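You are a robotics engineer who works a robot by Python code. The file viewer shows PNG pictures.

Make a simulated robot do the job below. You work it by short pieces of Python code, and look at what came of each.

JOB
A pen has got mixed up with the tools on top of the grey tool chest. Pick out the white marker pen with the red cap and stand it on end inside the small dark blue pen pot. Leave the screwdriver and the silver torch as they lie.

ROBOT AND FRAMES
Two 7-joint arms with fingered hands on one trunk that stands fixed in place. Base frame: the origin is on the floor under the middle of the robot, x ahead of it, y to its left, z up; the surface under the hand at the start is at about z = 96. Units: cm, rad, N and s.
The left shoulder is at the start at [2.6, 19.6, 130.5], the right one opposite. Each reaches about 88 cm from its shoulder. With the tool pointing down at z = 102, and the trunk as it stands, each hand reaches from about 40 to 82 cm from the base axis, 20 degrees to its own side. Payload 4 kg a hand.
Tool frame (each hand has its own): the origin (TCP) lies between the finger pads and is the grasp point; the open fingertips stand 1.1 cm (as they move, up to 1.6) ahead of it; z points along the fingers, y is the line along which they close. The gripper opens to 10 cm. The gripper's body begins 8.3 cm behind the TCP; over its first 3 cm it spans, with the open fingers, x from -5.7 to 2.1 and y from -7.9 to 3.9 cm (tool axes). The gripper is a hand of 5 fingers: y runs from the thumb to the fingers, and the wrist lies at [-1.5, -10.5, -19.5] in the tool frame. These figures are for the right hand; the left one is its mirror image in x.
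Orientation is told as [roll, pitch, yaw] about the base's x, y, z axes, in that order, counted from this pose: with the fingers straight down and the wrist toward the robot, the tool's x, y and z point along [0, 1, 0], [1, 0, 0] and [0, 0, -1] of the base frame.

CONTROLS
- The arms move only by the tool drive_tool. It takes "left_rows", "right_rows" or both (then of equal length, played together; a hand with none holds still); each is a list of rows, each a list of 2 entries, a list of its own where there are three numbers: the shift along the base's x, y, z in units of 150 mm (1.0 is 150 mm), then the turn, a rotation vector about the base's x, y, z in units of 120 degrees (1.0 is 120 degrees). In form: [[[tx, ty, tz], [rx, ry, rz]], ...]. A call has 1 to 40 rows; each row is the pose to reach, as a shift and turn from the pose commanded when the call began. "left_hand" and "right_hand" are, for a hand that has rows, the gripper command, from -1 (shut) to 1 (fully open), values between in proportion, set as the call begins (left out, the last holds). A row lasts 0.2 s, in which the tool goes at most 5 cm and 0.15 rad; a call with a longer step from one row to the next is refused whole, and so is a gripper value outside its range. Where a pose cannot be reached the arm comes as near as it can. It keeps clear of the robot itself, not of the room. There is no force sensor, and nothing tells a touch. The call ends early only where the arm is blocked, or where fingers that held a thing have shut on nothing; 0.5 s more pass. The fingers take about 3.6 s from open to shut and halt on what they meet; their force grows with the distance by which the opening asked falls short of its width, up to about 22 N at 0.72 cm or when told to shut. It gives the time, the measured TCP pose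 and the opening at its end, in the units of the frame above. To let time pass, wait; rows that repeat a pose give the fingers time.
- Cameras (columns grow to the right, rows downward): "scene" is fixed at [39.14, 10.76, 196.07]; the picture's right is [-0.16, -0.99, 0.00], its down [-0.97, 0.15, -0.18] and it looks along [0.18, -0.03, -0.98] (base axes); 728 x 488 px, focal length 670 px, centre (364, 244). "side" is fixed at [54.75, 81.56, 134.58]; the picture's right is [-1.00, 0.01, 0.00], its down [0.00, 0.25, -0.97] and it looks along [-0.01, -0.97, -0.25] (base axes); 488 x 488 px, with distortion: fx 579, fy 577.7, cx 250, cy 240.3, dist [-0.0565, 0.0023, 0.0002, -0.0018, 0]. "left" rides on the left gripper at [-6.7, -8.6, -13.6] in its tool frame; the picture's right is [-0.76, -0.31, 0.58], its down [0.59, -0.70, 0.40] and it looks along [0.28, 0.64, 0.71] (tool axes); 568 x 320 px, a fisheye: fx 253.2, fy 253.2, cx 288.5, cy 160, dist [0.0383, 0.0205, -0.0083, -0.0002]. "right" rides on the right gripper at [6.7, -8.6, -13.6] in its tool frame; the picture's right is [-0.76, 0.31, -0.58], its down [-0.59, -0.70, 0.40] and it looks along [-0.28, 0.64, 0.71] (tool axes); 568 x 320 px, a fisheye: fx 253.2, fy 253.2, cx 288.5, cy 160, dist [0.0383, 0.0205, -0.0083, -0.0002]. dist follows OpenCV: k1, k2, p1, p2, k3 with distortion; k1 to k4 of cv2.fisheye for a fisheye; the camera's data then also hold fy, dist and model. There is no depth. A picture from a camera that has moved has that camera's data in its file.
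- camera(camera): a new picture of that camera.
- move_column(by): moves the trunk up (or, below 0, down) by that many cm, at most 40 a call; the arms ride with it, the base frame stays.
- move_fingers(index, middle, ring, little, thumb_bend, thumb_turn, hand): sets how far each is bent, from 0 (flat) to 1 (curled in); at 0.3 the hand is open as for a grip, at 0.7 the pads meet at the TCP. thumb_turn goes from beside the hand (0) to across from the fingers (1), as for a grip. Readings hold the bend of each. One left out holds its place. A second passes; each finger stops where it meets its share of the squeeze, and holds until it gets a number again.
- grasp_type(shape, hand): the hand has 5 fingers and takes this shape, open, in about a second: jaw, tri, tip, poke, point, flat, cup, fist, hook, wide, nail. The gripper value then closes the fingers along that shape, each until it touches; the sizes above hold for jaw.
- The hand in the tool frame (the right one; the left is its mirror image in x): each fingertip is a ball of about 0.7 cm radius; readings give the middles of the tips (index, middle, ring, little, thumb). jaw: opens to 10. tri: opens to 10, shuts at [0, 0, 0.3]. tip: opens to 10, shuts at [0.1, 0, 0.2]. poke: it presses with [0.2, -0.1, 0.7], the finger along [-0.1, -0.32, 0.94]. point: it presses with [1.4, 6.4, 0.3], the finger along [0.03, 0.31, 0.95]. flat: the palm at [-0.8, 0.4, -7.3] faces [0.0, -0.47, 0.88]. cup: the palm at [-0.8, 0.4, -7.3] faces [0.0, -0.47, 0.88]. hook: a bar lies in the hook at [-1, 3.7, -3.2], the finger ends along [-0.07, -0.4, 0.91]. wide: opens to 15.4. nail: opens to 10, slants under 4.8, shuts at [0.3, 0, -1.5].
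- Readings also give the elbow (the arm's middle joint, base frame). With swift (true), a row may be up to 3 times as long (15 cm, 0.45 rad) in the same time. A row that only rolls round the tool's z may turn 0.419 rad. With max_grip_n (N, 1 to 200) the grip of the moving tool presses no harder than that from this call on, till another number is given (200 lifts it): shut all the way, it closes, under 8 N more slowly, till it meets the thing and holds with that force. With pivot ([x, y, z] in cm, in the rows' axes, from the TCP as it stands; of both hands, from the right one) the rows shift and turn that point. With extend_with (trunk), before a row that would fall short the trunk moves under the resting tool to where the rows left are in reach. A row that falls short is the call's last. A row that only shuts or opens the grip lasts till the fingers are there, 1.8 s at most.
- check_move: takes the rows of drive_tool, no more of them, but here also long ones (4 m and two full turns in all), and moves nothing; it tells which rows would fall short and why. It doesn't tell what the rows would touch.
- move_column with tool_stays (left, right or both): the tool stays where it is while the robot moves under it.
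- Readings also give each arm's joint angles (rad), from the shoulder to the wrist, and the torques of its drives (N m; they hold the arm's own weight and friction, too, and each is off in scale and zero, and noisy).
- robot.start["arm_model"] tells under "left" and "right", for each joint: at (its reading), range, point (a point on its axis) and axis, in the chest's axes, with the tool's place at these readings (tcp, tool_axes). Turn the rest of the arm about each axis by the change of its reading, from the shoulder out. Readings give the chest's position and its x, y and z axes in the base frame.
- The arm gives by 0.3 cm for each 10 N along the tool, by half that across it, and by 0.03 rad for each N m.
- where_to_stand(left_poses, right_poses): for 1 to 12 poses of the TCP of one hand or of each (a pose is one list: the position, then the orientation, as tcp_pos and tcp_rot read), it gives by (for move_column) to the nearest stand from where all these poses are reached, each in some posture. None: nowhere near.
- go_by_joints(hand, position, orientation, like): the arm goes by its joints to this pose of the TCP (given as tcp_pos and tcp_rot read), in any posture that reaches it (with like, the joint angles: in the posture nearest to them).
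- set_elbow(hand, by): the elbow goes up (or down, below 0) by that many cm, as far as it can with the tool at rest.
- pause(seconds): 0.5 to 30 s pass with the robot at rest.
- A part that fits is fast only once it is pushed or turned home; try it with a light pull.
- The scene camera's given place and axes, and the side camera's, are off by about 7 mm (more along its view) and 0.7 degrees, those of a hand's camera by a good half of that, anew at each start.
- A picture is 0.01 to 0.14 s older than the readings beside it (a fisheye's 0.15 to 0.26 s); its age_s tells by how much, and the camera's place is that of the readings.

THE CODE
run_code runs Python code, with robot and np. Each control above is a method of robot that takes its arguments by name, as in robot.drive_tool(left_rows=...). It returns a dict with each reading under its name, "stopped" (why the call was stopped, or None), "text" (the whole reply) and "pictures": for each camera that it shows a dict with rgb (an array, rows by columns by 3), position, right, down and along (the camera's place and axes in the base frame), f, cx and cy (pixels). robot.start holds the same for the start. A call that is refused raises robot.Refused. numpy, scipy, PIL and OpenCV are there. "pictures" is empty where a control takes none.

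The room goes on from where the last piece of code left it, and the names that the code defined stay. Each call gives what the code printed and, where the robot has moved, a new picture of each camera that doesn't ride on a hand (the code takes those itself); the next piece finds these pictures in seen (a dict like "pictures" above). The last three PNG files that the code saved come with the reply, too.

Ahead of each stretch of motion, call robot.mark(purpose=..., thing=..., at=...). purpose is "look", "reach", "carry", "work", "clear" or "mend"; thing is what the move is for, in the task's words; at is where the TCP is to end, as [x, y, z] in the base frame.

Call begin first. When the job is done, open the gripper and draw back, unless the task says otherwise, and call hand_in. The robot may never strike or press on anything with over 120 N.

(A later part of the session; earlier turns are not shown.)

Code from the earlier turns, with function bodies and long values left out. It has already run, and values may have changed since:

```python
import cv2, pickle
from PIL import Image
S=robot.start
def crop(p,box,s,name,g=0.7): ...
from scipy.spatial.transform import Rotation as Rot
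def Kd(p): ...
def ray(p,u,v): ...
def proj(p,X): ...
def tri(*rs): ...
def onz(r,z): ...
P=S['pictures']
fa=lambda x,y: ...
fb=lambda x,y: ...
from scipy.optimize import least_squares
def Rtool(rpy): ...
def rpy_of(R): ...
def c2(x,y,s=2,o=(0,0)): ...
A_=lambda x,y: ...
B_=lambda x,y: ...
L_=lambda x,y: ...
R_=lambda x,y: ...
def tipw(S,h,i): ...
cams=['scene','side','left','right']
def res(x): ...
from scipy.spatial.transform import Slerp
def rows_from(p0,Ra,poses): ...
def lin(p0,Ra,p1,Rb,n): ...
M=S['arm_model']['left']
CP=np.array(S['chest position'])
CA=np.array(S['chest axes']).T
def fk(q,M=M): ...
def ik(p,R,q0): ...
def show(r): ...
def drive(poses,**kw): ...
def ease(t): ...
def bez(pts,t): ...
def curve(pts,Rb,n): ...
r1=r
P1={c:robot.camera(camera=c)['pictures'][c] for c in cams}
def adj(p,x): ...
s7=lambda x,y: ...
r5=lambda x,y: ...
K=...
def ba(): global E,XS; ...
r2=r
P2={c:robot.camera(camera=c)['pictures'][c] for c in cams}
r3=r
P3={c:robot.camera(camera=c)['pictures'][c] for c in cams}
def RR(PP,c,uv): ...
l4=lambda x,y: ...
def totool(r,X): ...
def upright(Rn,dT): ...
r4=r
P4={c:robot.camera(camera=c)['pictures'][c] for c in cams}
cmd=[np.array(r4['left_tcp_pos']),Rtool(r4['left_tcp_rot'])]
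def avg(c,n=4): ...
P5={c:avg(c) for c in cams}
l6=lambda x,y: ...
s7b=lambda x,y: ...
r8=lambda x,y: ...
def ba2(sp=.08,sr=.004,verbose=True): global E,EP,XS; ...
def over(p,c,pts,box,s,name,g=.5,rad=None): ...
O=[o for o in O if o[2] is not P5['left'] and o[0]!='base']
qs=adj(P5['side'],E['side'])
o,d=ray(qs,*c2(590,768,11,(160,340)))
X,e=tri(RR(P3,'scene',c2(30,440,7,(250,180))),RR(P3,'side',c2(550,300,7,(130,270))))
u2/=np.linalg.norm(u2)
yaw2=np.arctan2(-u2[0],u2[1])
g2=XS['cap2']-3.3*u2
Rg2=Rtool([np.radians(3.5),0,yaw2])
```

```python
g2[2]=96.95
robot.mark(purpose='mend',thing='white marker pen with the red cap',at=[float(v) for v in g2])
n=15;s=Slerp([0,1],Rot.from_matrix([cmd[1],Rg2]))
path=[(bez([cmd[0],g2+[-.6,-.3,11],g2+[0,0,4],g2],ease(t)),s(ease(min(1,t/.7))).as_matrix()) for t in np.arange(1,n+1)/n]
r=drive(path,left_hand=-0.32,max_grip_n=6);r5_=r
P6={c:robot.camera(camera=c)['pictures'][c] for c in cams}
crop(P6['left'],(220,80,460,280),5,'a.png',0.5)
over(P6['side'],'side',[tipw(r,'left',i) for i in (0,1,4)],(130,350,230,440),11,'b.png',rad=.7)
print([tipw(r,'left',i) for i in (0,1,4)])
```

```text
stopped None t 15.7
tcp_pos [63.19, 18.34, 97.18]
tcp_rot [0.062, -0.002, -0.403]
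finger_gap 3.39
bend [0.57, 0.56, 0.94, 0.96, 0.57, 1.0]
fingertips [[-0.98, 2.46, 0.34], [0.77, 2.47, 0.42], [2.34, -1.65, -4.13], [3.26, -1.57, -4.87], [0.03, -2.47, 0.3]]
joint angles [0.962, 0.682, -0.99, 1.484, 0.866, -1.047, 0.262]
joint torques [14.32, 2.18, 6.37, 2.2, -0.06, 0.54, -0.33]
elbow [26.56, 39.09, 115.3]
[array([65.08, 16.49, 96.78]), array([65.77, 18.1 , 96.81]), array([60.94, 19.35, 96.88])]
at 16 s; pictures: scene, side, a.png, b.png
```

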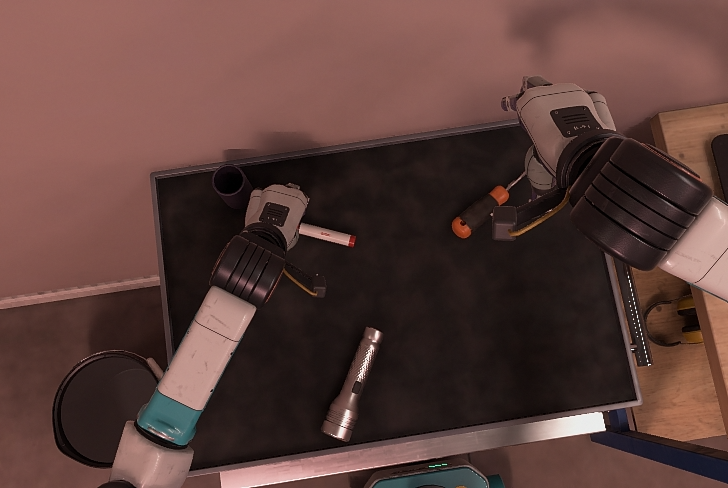

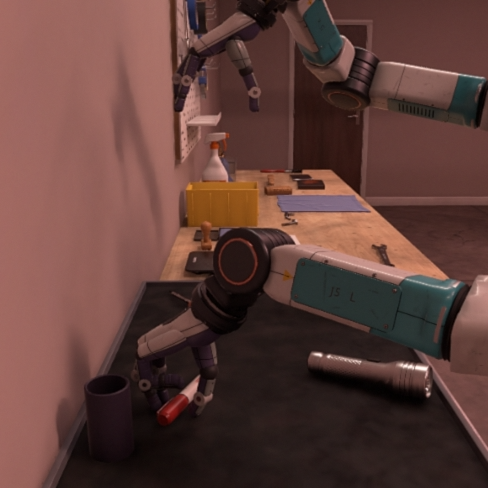

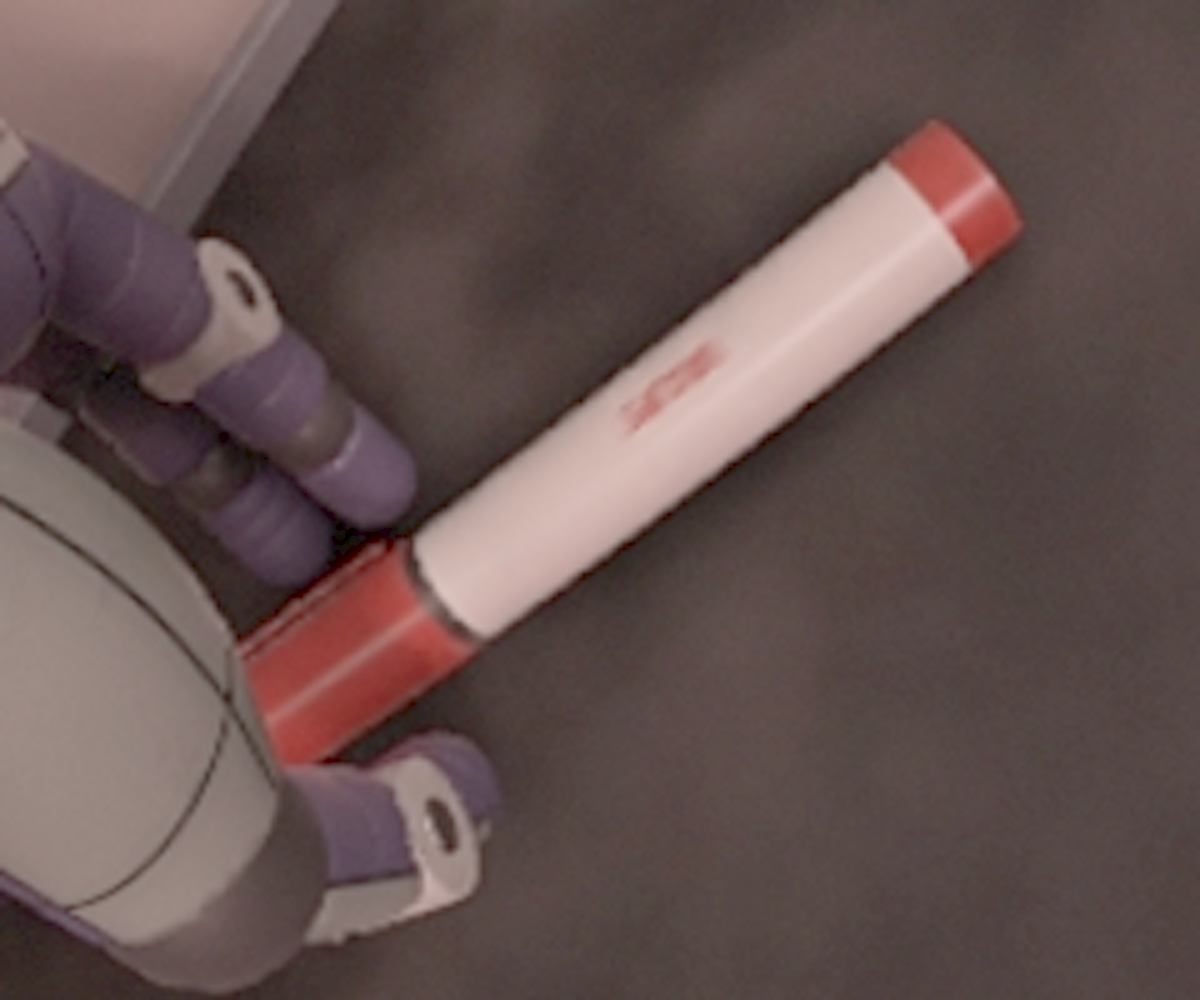

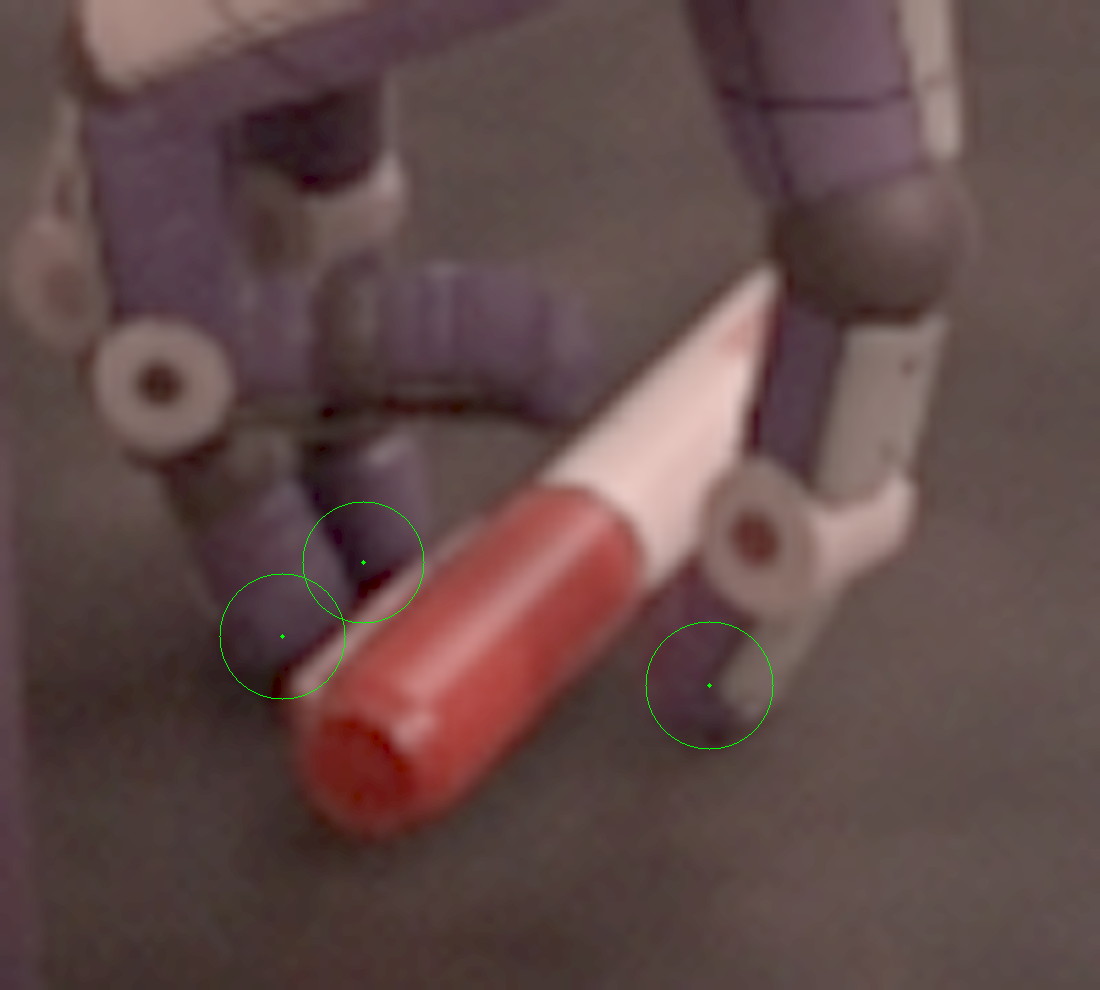

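```python
l5=lambda x,y:c2(x,y,5,(220,80))
for nm,uv in(('tail2',l5(981,171)),('join2',l5(447,588)),('logo2',l5(670,388))):
    X,e=tri(RR(P6,'left',uv),*[ray(adj(p,E[c]),*w) for m,c,p,w,s in O if m==nm]);print(nm,X,totool(r5_,X),e)
def axes_pts(q):
    R=np.eye(3);ax=[]
    for i in range(7):
        a=np.array(M['axis'][i]);ax.append(CA@R@a)
        R=R@Rot.from_rotvec(a*(q[i]-M['at'][i])).as_matrix()
    t,Rt,pts=fk(q);return np.array(ax),pts,t,Rt
def Jz(ax,pts,X,k): return np.array([np.cross(ax[i],X-pts[i])[2]/100 if i<k else 0 for i in range(7)])
def reg(r):
    ax,pts,t,Rt=axes_pts(r['left_joint angles'])
    return np.stack([Jz(ax,pts,pts[3],3),Jz(ax,pts,pts[5],5),Jz(ax,pts,t+Rt@[.5,-5,-12],7)],1),Jz(ax,pts,t,7)
free=[S,r1,r2,r3,r4]
A=np.vstack([reg(r)[0] for r in free]);b=np.concatenate([r['left_joint torques'] for r in free])
w=np.linalg.lstsq(A,b,rcond=None)[0];print(w)
def Fz(r):
    a,j=reg(r);e=np.array(r['left_joint torques'])-a@w;return e,-(e@j)/(j@j)
for r in free+[r5_]:print(Fz(r))
```

```text
tail2 [59.16  9.   97.15] [-10.16  -0.05  -0.6 ] [0.15, 0.06, 0.07, 0.09]
join2 [62.56 17.   97.17] [-1.47 -0.05 -0.08] [0.12, 0.11, 0.04]
logo2 [60.85 13.31 97.89] [-5.49 -0.18 -1.05] [0.12, 0.09, 0.06]
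[20.92  7.66 13.29]
(array([-0.64,  0.35,  0.53, -0.  , -0.03,  0.13, -0.33]), np.float64(0.1569150969177319))
(array([-0.28,  0.46,  0.61,  0.21,  0.04,  0.02, -0.3 ]), np.float64(-0.17903559052000223))
(array([-0.5 ,  0.01,  0.03, -0.33,  0.05,  0.03, -0.33]), np.float64(0.6911197153177059))
(array([ 0.22, -0.42,  0.11, -0.46, -0.03,  0.15, -0.37]), np.float64(-0.16592175525591044))
(array([ 0.3 ,  0.24,  0.28, -0.42,  0.1 ,  0.23, -0.34]), np.float64(-0.4150916309656007))
(array([-1.97, -0.4 , -1.15, -1.31,  0.04, -0.18, -0.41]), np.float64(3.3747839689246404))
at 16 s; pictures: none, as the robot has not moved
```

```python
r=drive([(g2,Rg2)],left_hand=-1,max_grip_n=6);r6=r
print(Fz(r))
P7={c:robot.camera(camera=c)['pictures'][c] for c in cams}
crop(P7['left'],(220,80,460,280),5,'a.png',0.5)
over(P7['side'],'side',[tipw(r,'left',i) for i in (0,1,4)],(130,350,230,440),11,'b.png',rad=.7)
crop(P7['scene'],(280,205,380,265),10,'c.png',0.6)
```

```text
stopped None t 17.6
tcp_pos [63.16, 18.35, 97.21]
tcp_rot [0.06, -0.001, -0.404]
finger_gap 1.24
bend [0.67, 0.68, 0.97, 1.0, 0.62, 1.0]
fingertips [[-1.01, 1.11, 0.28], [0.83, 0.87, 0.42], [2.3, -1.76, -4.66], [3.07, -1.69, -5.48], [0.02, -1.89, 0.27]]
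joint angles [0.962, 0.682, -0.99, 1.484, 0.867, -1.049, 0.26]
joint torques [13.91, 2.45, 6.13, 2.11, -0.11, 0.79, -0.27]
elbow [26.56, 39.09, 115.3]
(array([-2.38, -0.13, -1.39, -1.4 , -0.01,  0.07, -0.35]), np.float64(3.9623398944541077))
at 18 s; pictures: scene, side, a.png, b.png, c.png
```

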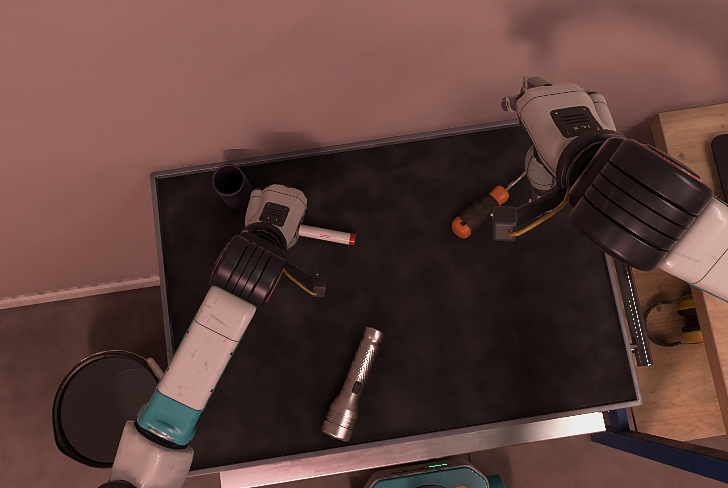

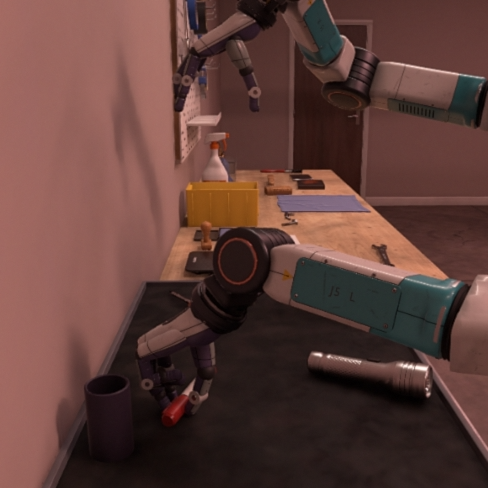

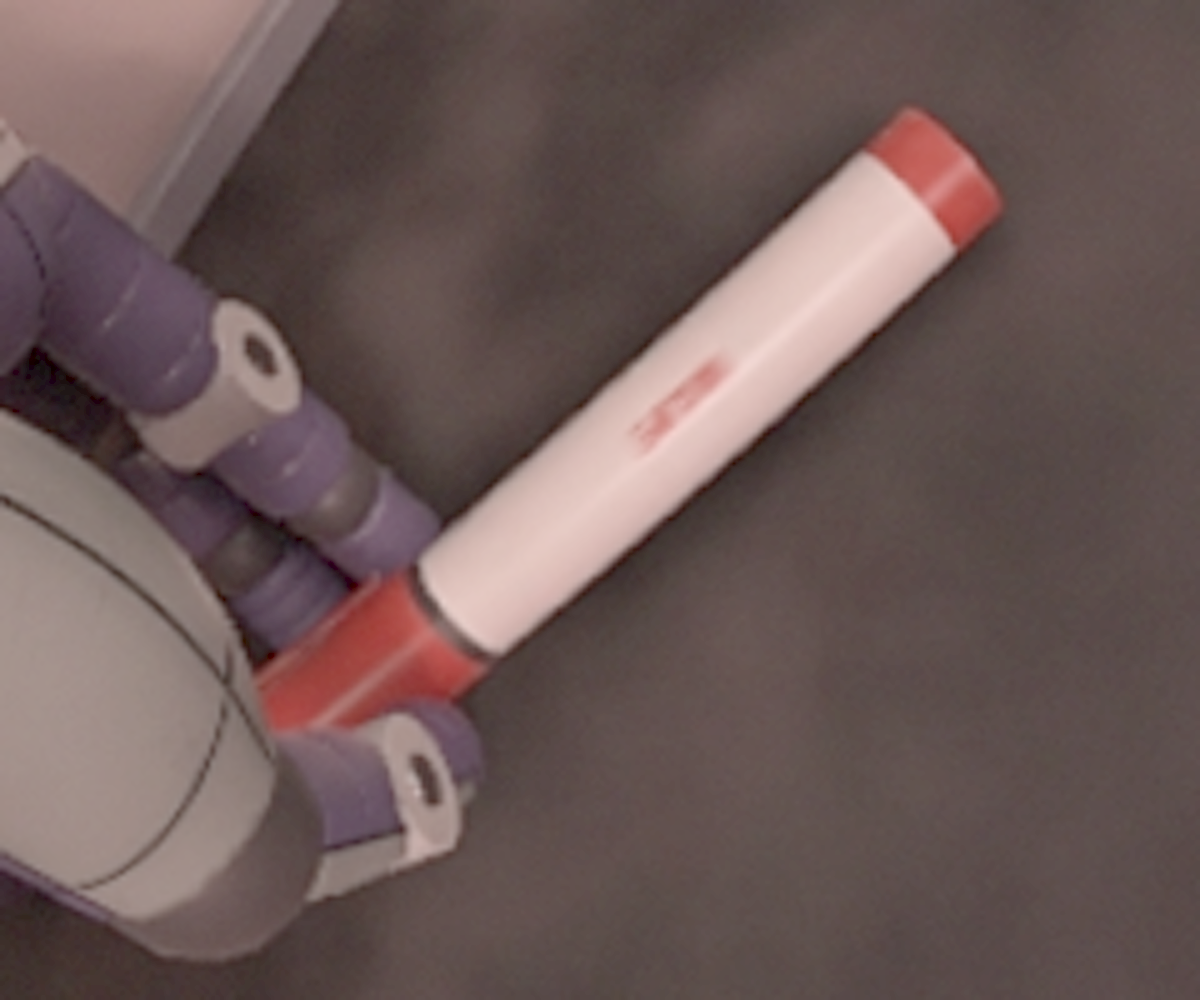

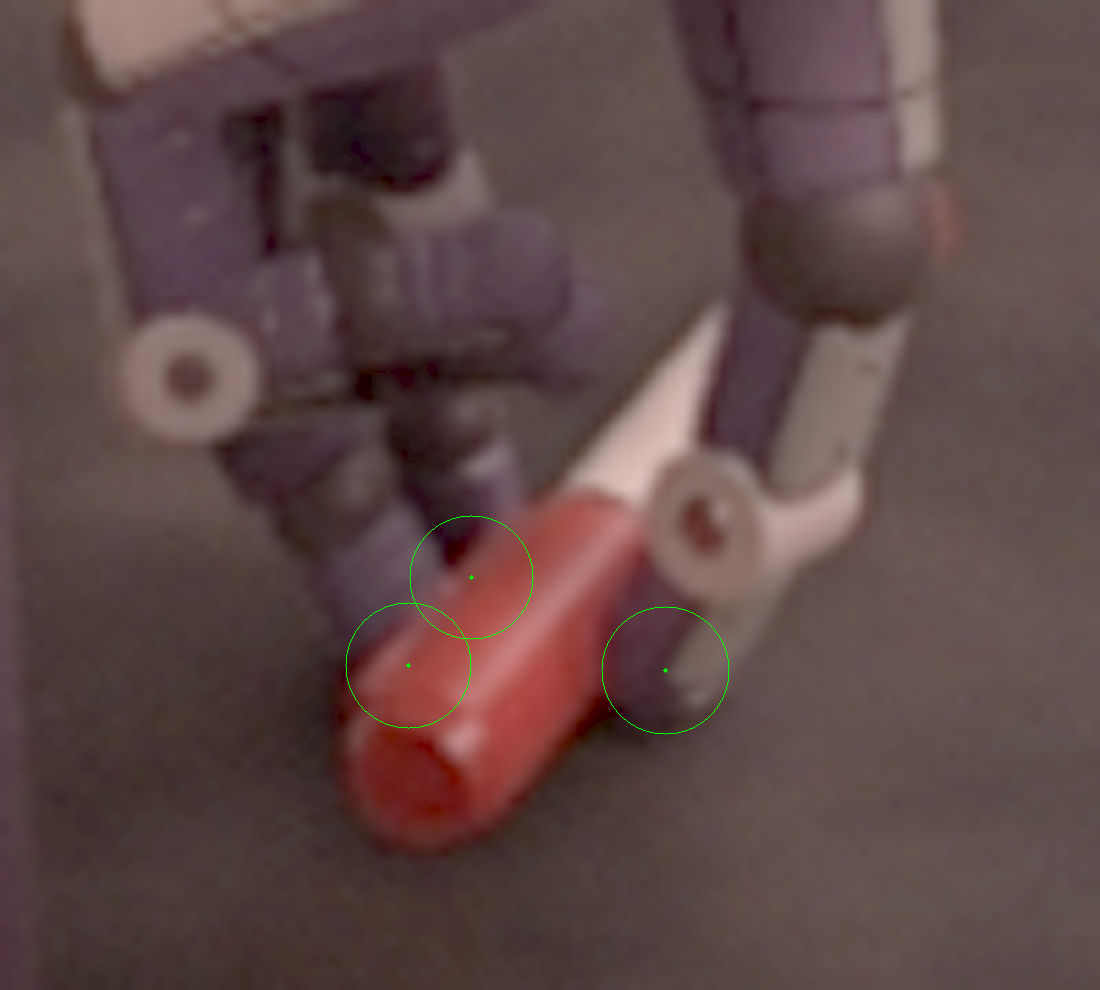

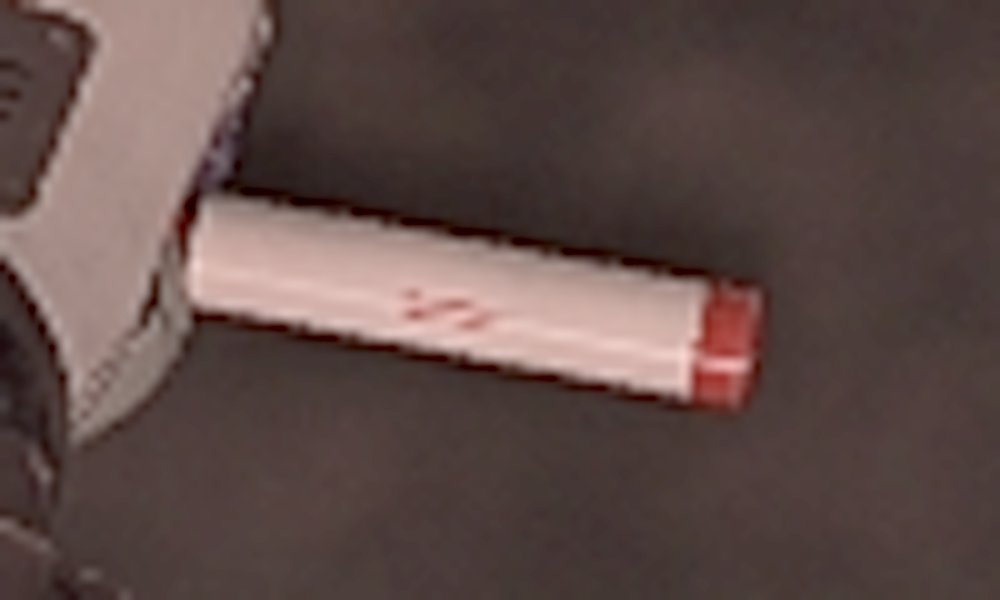

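```python
X,e=tri(RR(P7,'left',l5(958,153)),RR(P7,'scene',c2(758,349,10,(280,205))));print('tail',X,totool(r6,X),e)
X,e=tri(RR(P7,'left',l5(458,610)),RR(P7,'scene',c2(190,253,10,(280,205))));print('join',X,totool(r6,X),e)
robot.mark(purpose='carry',thing='white marker pen with the red cap',at=[69.4,25.7,106.8])
r=drive(curve([g2+[0,0,3.2]],Rg2,5));r7=r
P8={c:robot.camera(camera=c)['pictures'][c] for c in cams}
crop(P8['left'],(220,80,460,280),5,'a.png',0.5)
over(P8['side'],'side',[tipw(r,'left',i) for i in (0,1,4)],(130,325,230,415),11,'b.png',rad=.7)
crop(P8['scene'],(280,205,380,265),10,'c.png',0.6)
```

```text
tail [59.58  8.87 96.87] [-10.12   0.43  -0.27] [0.09, 0.09]
join [62.21 17.22 97.14] [-1.42 -0.43 -0.02] [0.06, 0.06]
stopped None t 19.0
tcp_pos [63.1, 18.38, 100.3]
tcp_rot [0.06, -0.003, -0.404]
finger_gap 1.13
bend [0.67, 0.67, 1.0, 1.0, 0.63, 1.0]
fingertips [[-1.01, 1.11, 0.28], [0.86, 1.03, 0.37], [2.28, -2.05, -5.35], [3.18, -1.72, -6.18], [0.0, -1.84, 0.29]]
joint angles [0.998, 0.698, -0.97, 1.52, 0.892, -1.107, 0.265]
joint torques [15.86, 2.89, 8.22, 3.27, -0.18, 0.89, -0.23]
elbow [26.8, 39.65, 116.51]
at 19 s; pictures: scene, side, a.png, b.png, c.png
```

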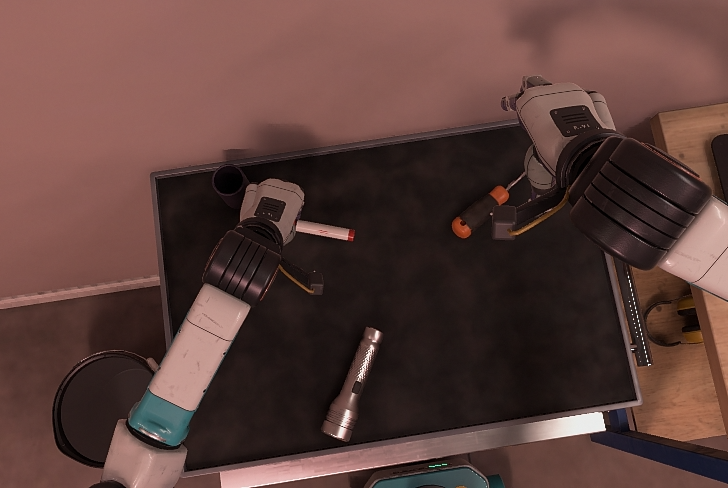

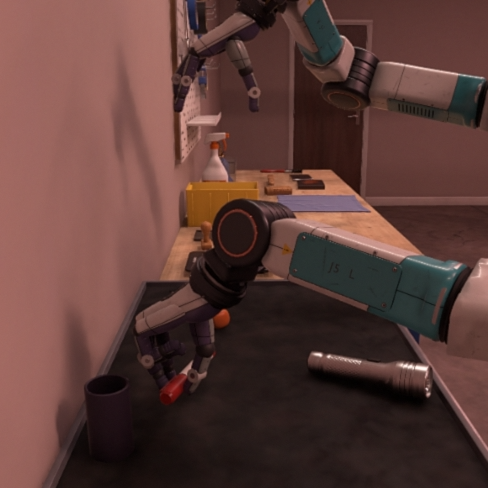

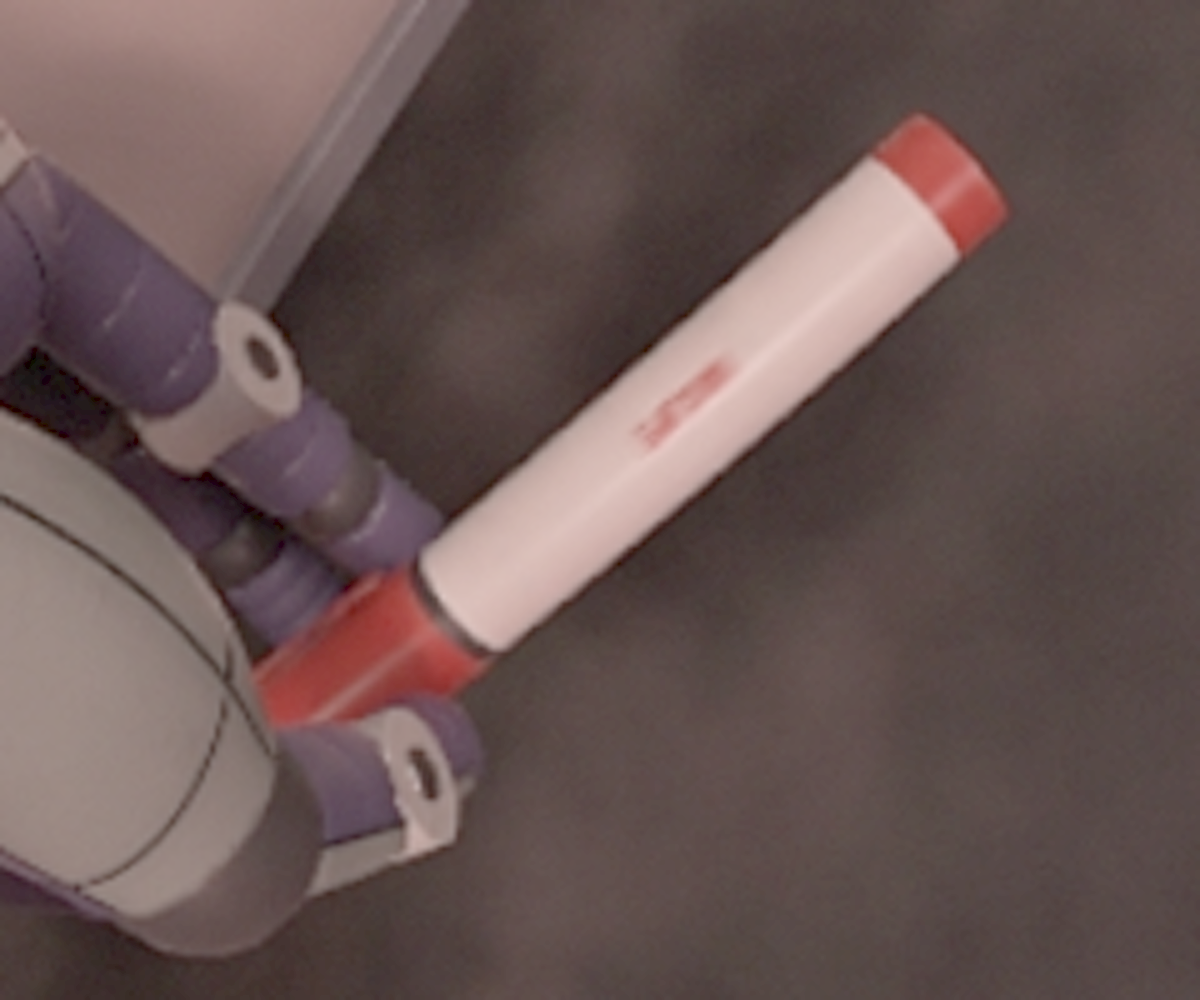

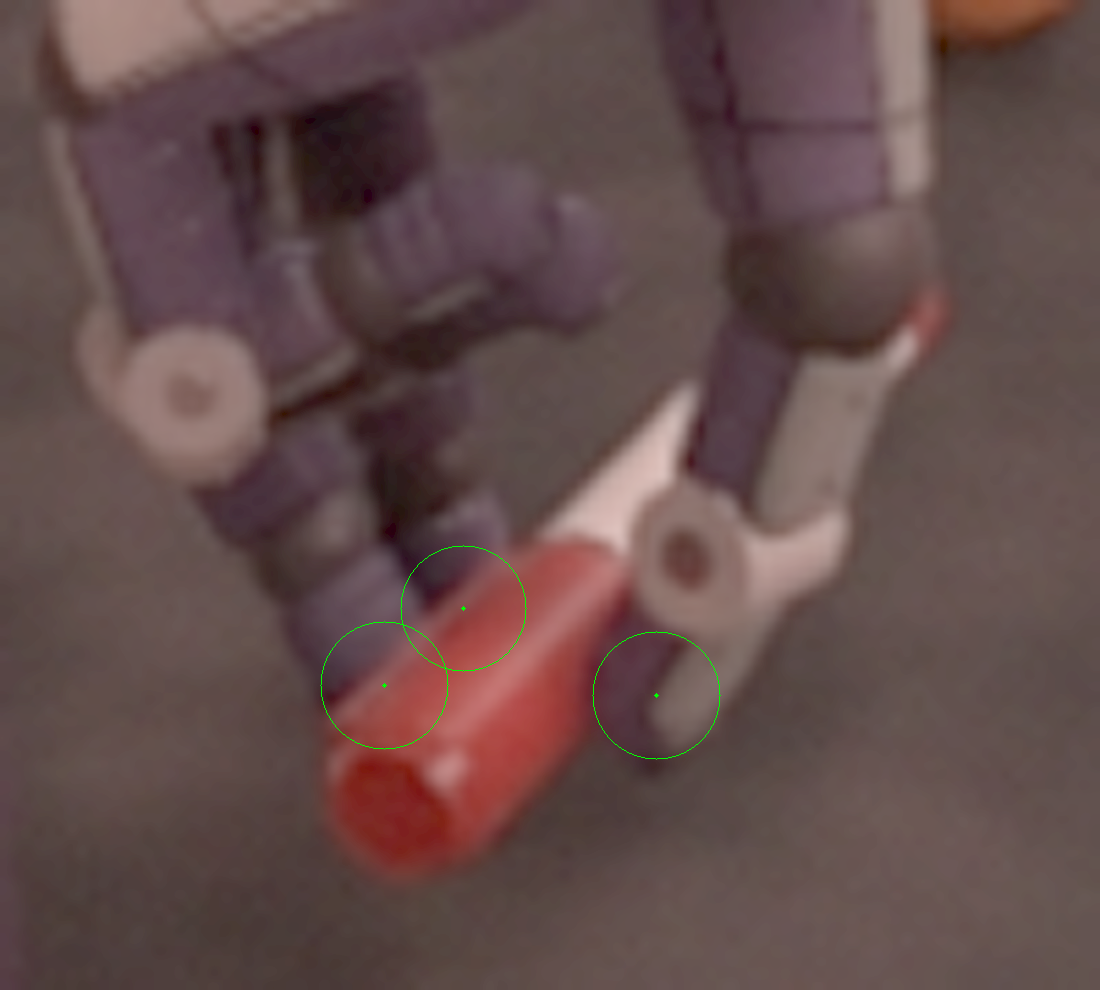

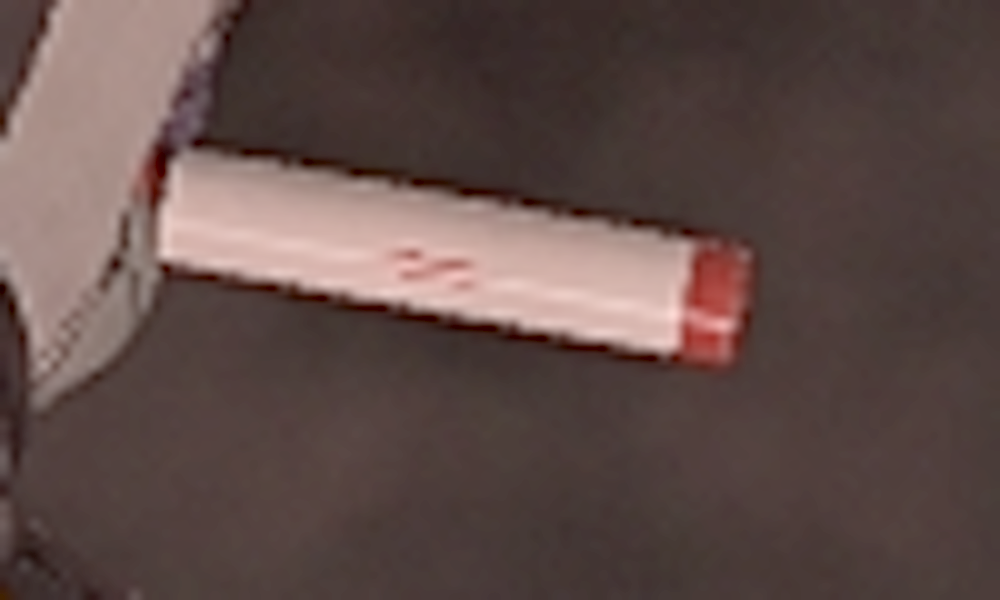

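```python
tT=np.array([-10.12,.33,-.45]);jT=np.array([-1.42,-.4,-.05]);dT=(tT-jT)/np.linalg.norm(tT-jT)
Rp=upright(Rtool([np.pi/2,0,np.radians(-62)]),dT);print(rpy_of(Rp))
rim=XS['rim'];hov=rim+[0,0,1.5]-Rp@tT;fin=hov-[0,0,9.2]
print(hov,'final cam',fin+Rp@[-6.7,-8.6,-13.6])
path=curve([g2+[-.3,-.5,15],[64.5,20.5,118.5],hov],Rp,19)
for p,R in path:print(p,'tail',p+R@tT,'knuckle',p+R@[5.8,1.7,-7.5])
chk=robot.check_move(left_rows=rows_from(cmd[0],cmd[1],path+lin(hov,Rp,fin,Rp,4)))['text'];print(chk)
assert chk.startswith('every row')
robot.mark(purpose='carry',thing='white marker pen with the red cap',at=[float(v) for v in fin])
r=drive(path);r8_=r
P9={c:robot.camera(camera=c)['pictures'][c] for c in cams}
crop(P9['left'],(248,0,568,260),4,'a.png',0.6)
crop(P9['scene'],(150,90,330,250),6,'b.png',0.6)
crop(P9['side'],(30,230,330,470),4,'c.png',0.6)
```

```text
[ 1.62  0.08 -1.08]
[ 69.7   25.26 115.81] final cam [ 53.66  27.11 100.04]
[ 63.18  18.43 100.43] tail [ 59.47   9.   100.14] knuckle [ 66.79  22.58 108.34]
[ 63.17  18.41 101.23] tail [ 59.34   9.04 100.59] knuckle [ 66.64  22.28 109.33]
[ 63.15  18.38 102.45] tail [ 59.16   9.15 101.26] knuckle [ 66.41  21.82 110.84]
[ 63.16  18.39 103.98] tail [ 58.98   9.36 102.07] knuckle [ 66.09  21.25 112.7 ]
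[ 63.21  18.45 105.73] tail [ 58.87   9.73 102.95] knuckle [ 65.71  20.6  114.78]
[ 63.32  18.59 107.58] tail [ 58.86  10.29 103.84] knuckle [ 65.27  19.93 116.92]
[ 63.5   18.82 109.42] tail [ 59.01  11.08 104.66] knuckle [ 64.81  19.28 118.95]
[ 63.78  19.16 111.16] tail [ 59.36  12.11 105.38] knuckle [ 64.35  18.7  120.77]
[ 64.15  19.61 112.72] tail [ 59.93  13.35 105.97] knuckle [ 63.92  18.24 122.25]
[ 64.64  20.17 114.04] tail [ 60.71  14.79 106.39] knuckle [ 63.55  17.92 123.34]
[ 65.21  20.81 115.06] tail [ 61.7   16.37 106.66] knuckle [ 63.28  17.77 124.  ]
[ 65.88  21.52 115.79] tail [ 62.86  18.03 106.77] knuckle [ 63.12  17.79 124.23]
[ 66.59  22.27 116.22] tail [ 64.12  19.69 106.74] knuckle [ 63.08  17.96 124.09]
[ 67.34  23.01 116.4 ] tail [ 65.42  21.28 106.6 ] knuckle [ 63.14  18.26 123.65]
[ 68.06  23.72 116.38] tail [ 66.67  22.73 106.39] knuckle [ 63.29  18.63 123.03]
[ 68.7   24.34 116.23] tail [ 67.78  23.96 106.14] knuckle [ 63.48  19.03 122.34]
[ 69.23  24.83 116.04] tail [ 68.67  24.9  105.92] knuckle [ 63.67  19.38 121.71]
[ 69.58  25.15 115.88] tail [ 69.26  25.51 105.75] knuckle [ 63.82  19.62 121.27]
[ 69.7   25.26 115.81] tail [ 69.47  25.73 105.69] knuckle [ 63.87  19.71 121.1 ]
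every row is in reach
left fingertips at the last pose, as now bent (base frame): [[70.4, 24.4, 105.7], [70.5, 24.4, 107.5], [63.9, 24.2, 108.8], [63.4, 23.5, 109.7], [69.1, 26.9, 106.8]]
stopped None t 23.3
tcp_pos [69.62, 25.16, 115.85]
tcp_rot [1.616, 0.082, -1.085]
finger_gap 1.04
bend [0.67, 0.67, 1.0, 1.0, 0.63, 1.0]
fingertips [[-1.01, 1.11, 0.28], [0.77, 1.01, 0.5], [2.37, -2.0, -5.48], [3.17, -1.68, -6.37], [0.0, -1.84, 0.29]]
joint angles [1.021, 0.918, -1.185, 1.749, -0.349, -0.607, -0.077]
joint torques [13.72, 2.98, 9.09, 2.06, -0.69, 0.21, -0.21]
elbow [22.97, 45.1, 118.94]
at 23 s; pictures: scene, side, a.png, b.png, c.png
```

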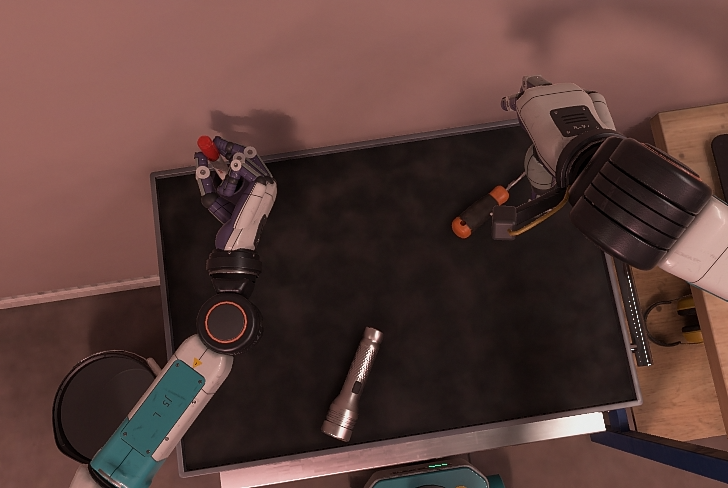

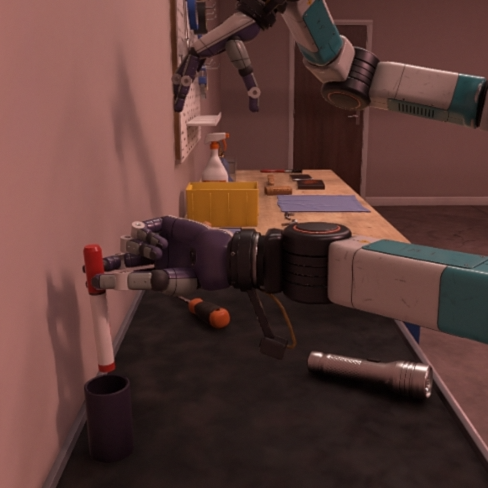

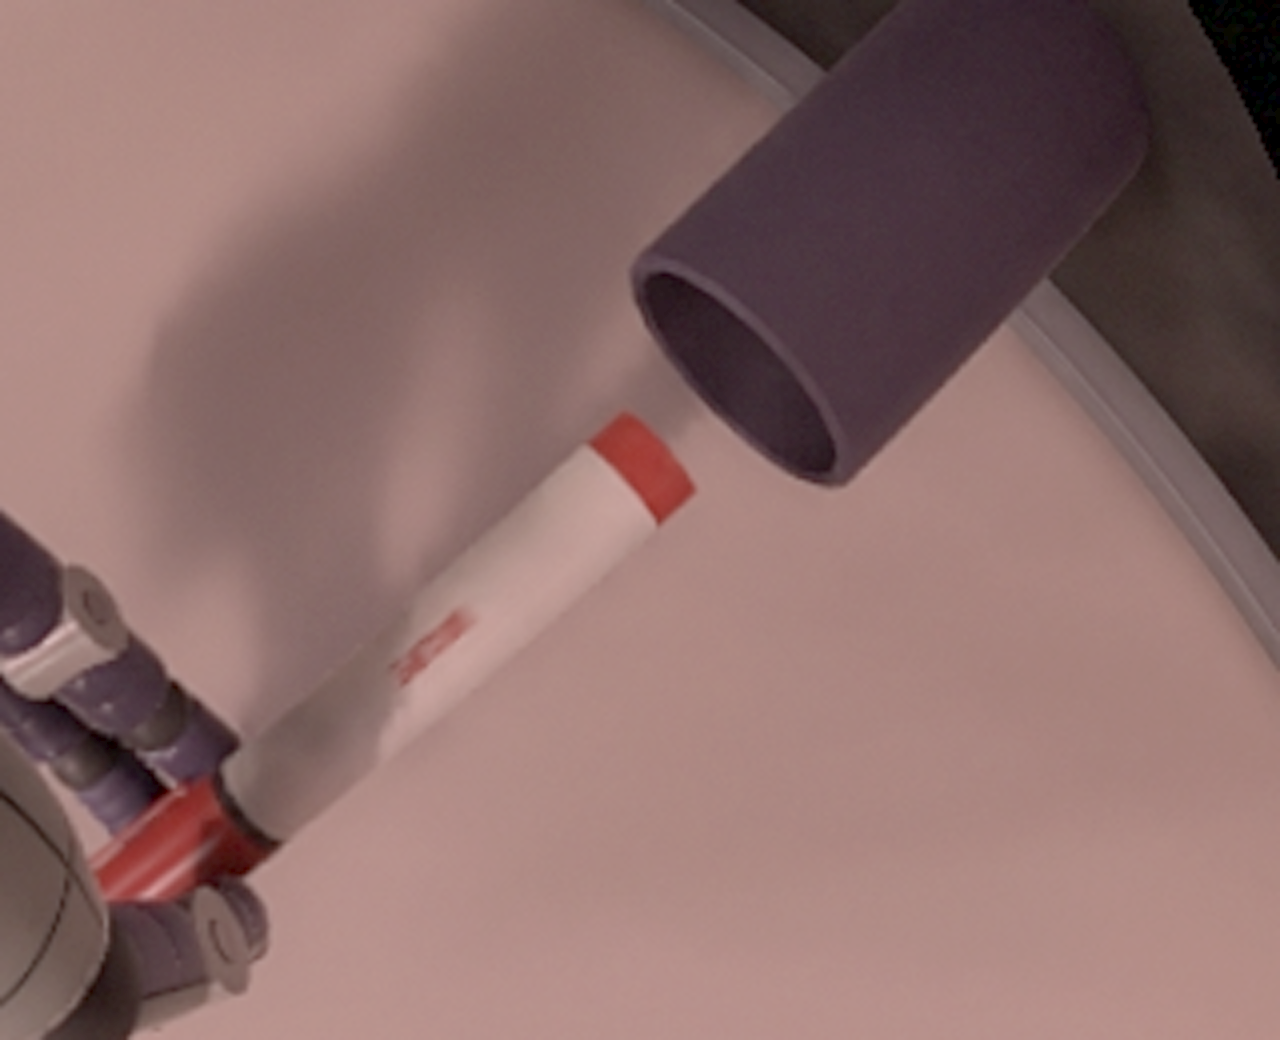

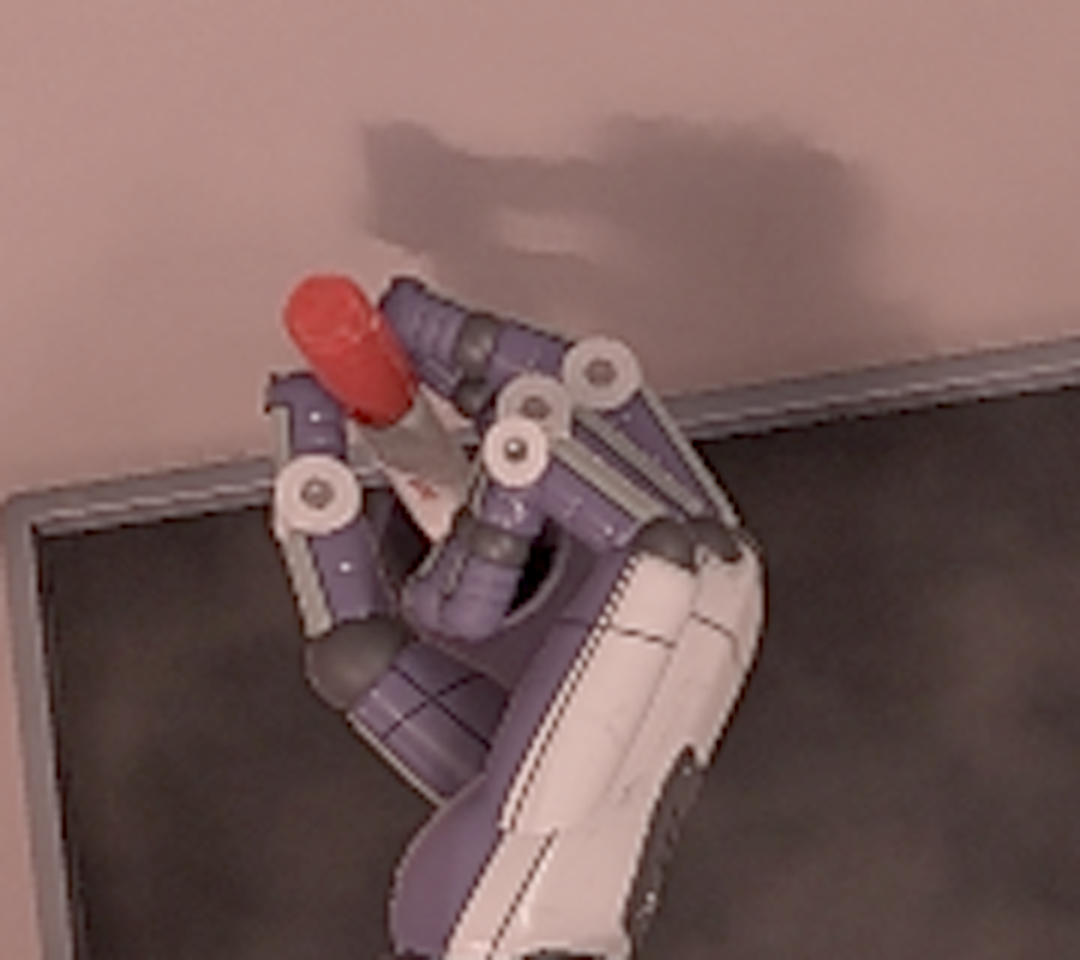

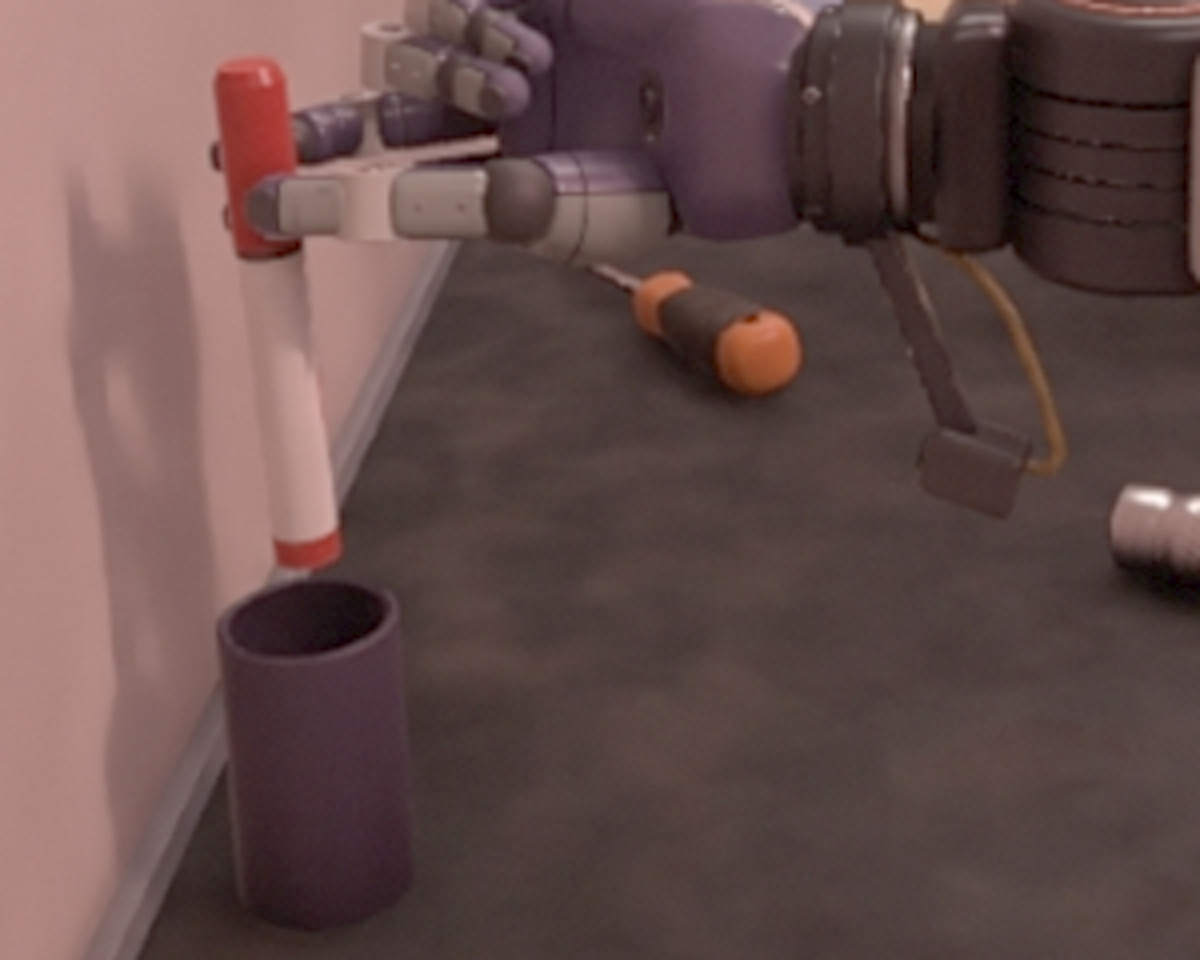

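```python
l4b=lambda x,y:c2(x,y,4,(248,0));s4=lambda x,y:c2(x,y,4,(30,230))
tl,e=tri(RR(P9,'left',l4b(662,450)),RR(P9,'side',s4(309,556)));print('tail',tl,e,totool(r8_,tl))
rm,e=tri(RR(P9,'left',l4b(741,372)),RR(P9,'side',s4(309,621)));print('rim',rm,e)
cp,e=tri(RR(P9,'scene',c2(320,305,6,(150,90))),RR(P9,'side',s4(249,65)));print('cap',cp,e,np.linalg.norm(cp-tl))
off=(rm-tl);print(off)
assert np.linalg.norm(off[:2])<.7
fin=cmd[0]+[off[0],off[1],off[2]-7.7]
robot.mark(purpose='carry',thing='white marker pen with the red cap',at=[float(v) for v in fin])
r=drive(curve([fin+[0,0,4],fin],Rp,10));r9=r;print(Fz(r8_),Fz(r))
P10={c:robot.camera(camera=c)['pictures'][c] for c in cams}
crop(P10['left'],(248,0,568,260),4,'a.png',0.6)
crop(P10['scene'],(150,90,330,250),6,'b.png',0.6)
crop(P10['side'],(30,248,330,488),4,'c.png',0.6)
```

```text
tail [ 69.24  25.91 106.11] [0.08, 0.08] [-9.77 -0.04 -0.43]
rim [ 69.4   25.9  104.25] [0.03, 0.03]
cap [ 69.79  25.73 119.54] [0.02, 0.02] 13.449550836492492
[ 0.15 -0.01 -1.86]
stopped None t 26.1
tcp_pos [69.86, 25.12, 106.37]
tcp_rot [1.618, 0.083, -1.083]
finger_gap 1.01
bend [0.67, 0.67, 1.0, 1.0, 0.63, 1.0]
fingertips [[-1.01, 1.11, 0.28], [0.77, 1.01, 0.5], [2.37, -2.0, -5.48], [3.17, -1.68, -6.37], [0.09, -1.83, 0.34]]
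joint angles [0.806, 0.813, -1.101, 1.581, -0.719, -0.529, 0.15]
joint torques [11.87, 4.1, 7.15, 2.17, -0.16, 0.07, -0.12]
elbow [21.79, 42.44, 113.65]
(array([-1.08, -0.45,  0.58, -0.48,  0.04,  0.23, -0.18]), np.float64(0.6969866363598528)) (array([-2.78, -0.02, -0.65, -1.43,  0.47,  0.37, -0.09]), np.float64(3.4765133837098565))
at 26 s; pictures: scene, side, a.png, b.png, c.png
```

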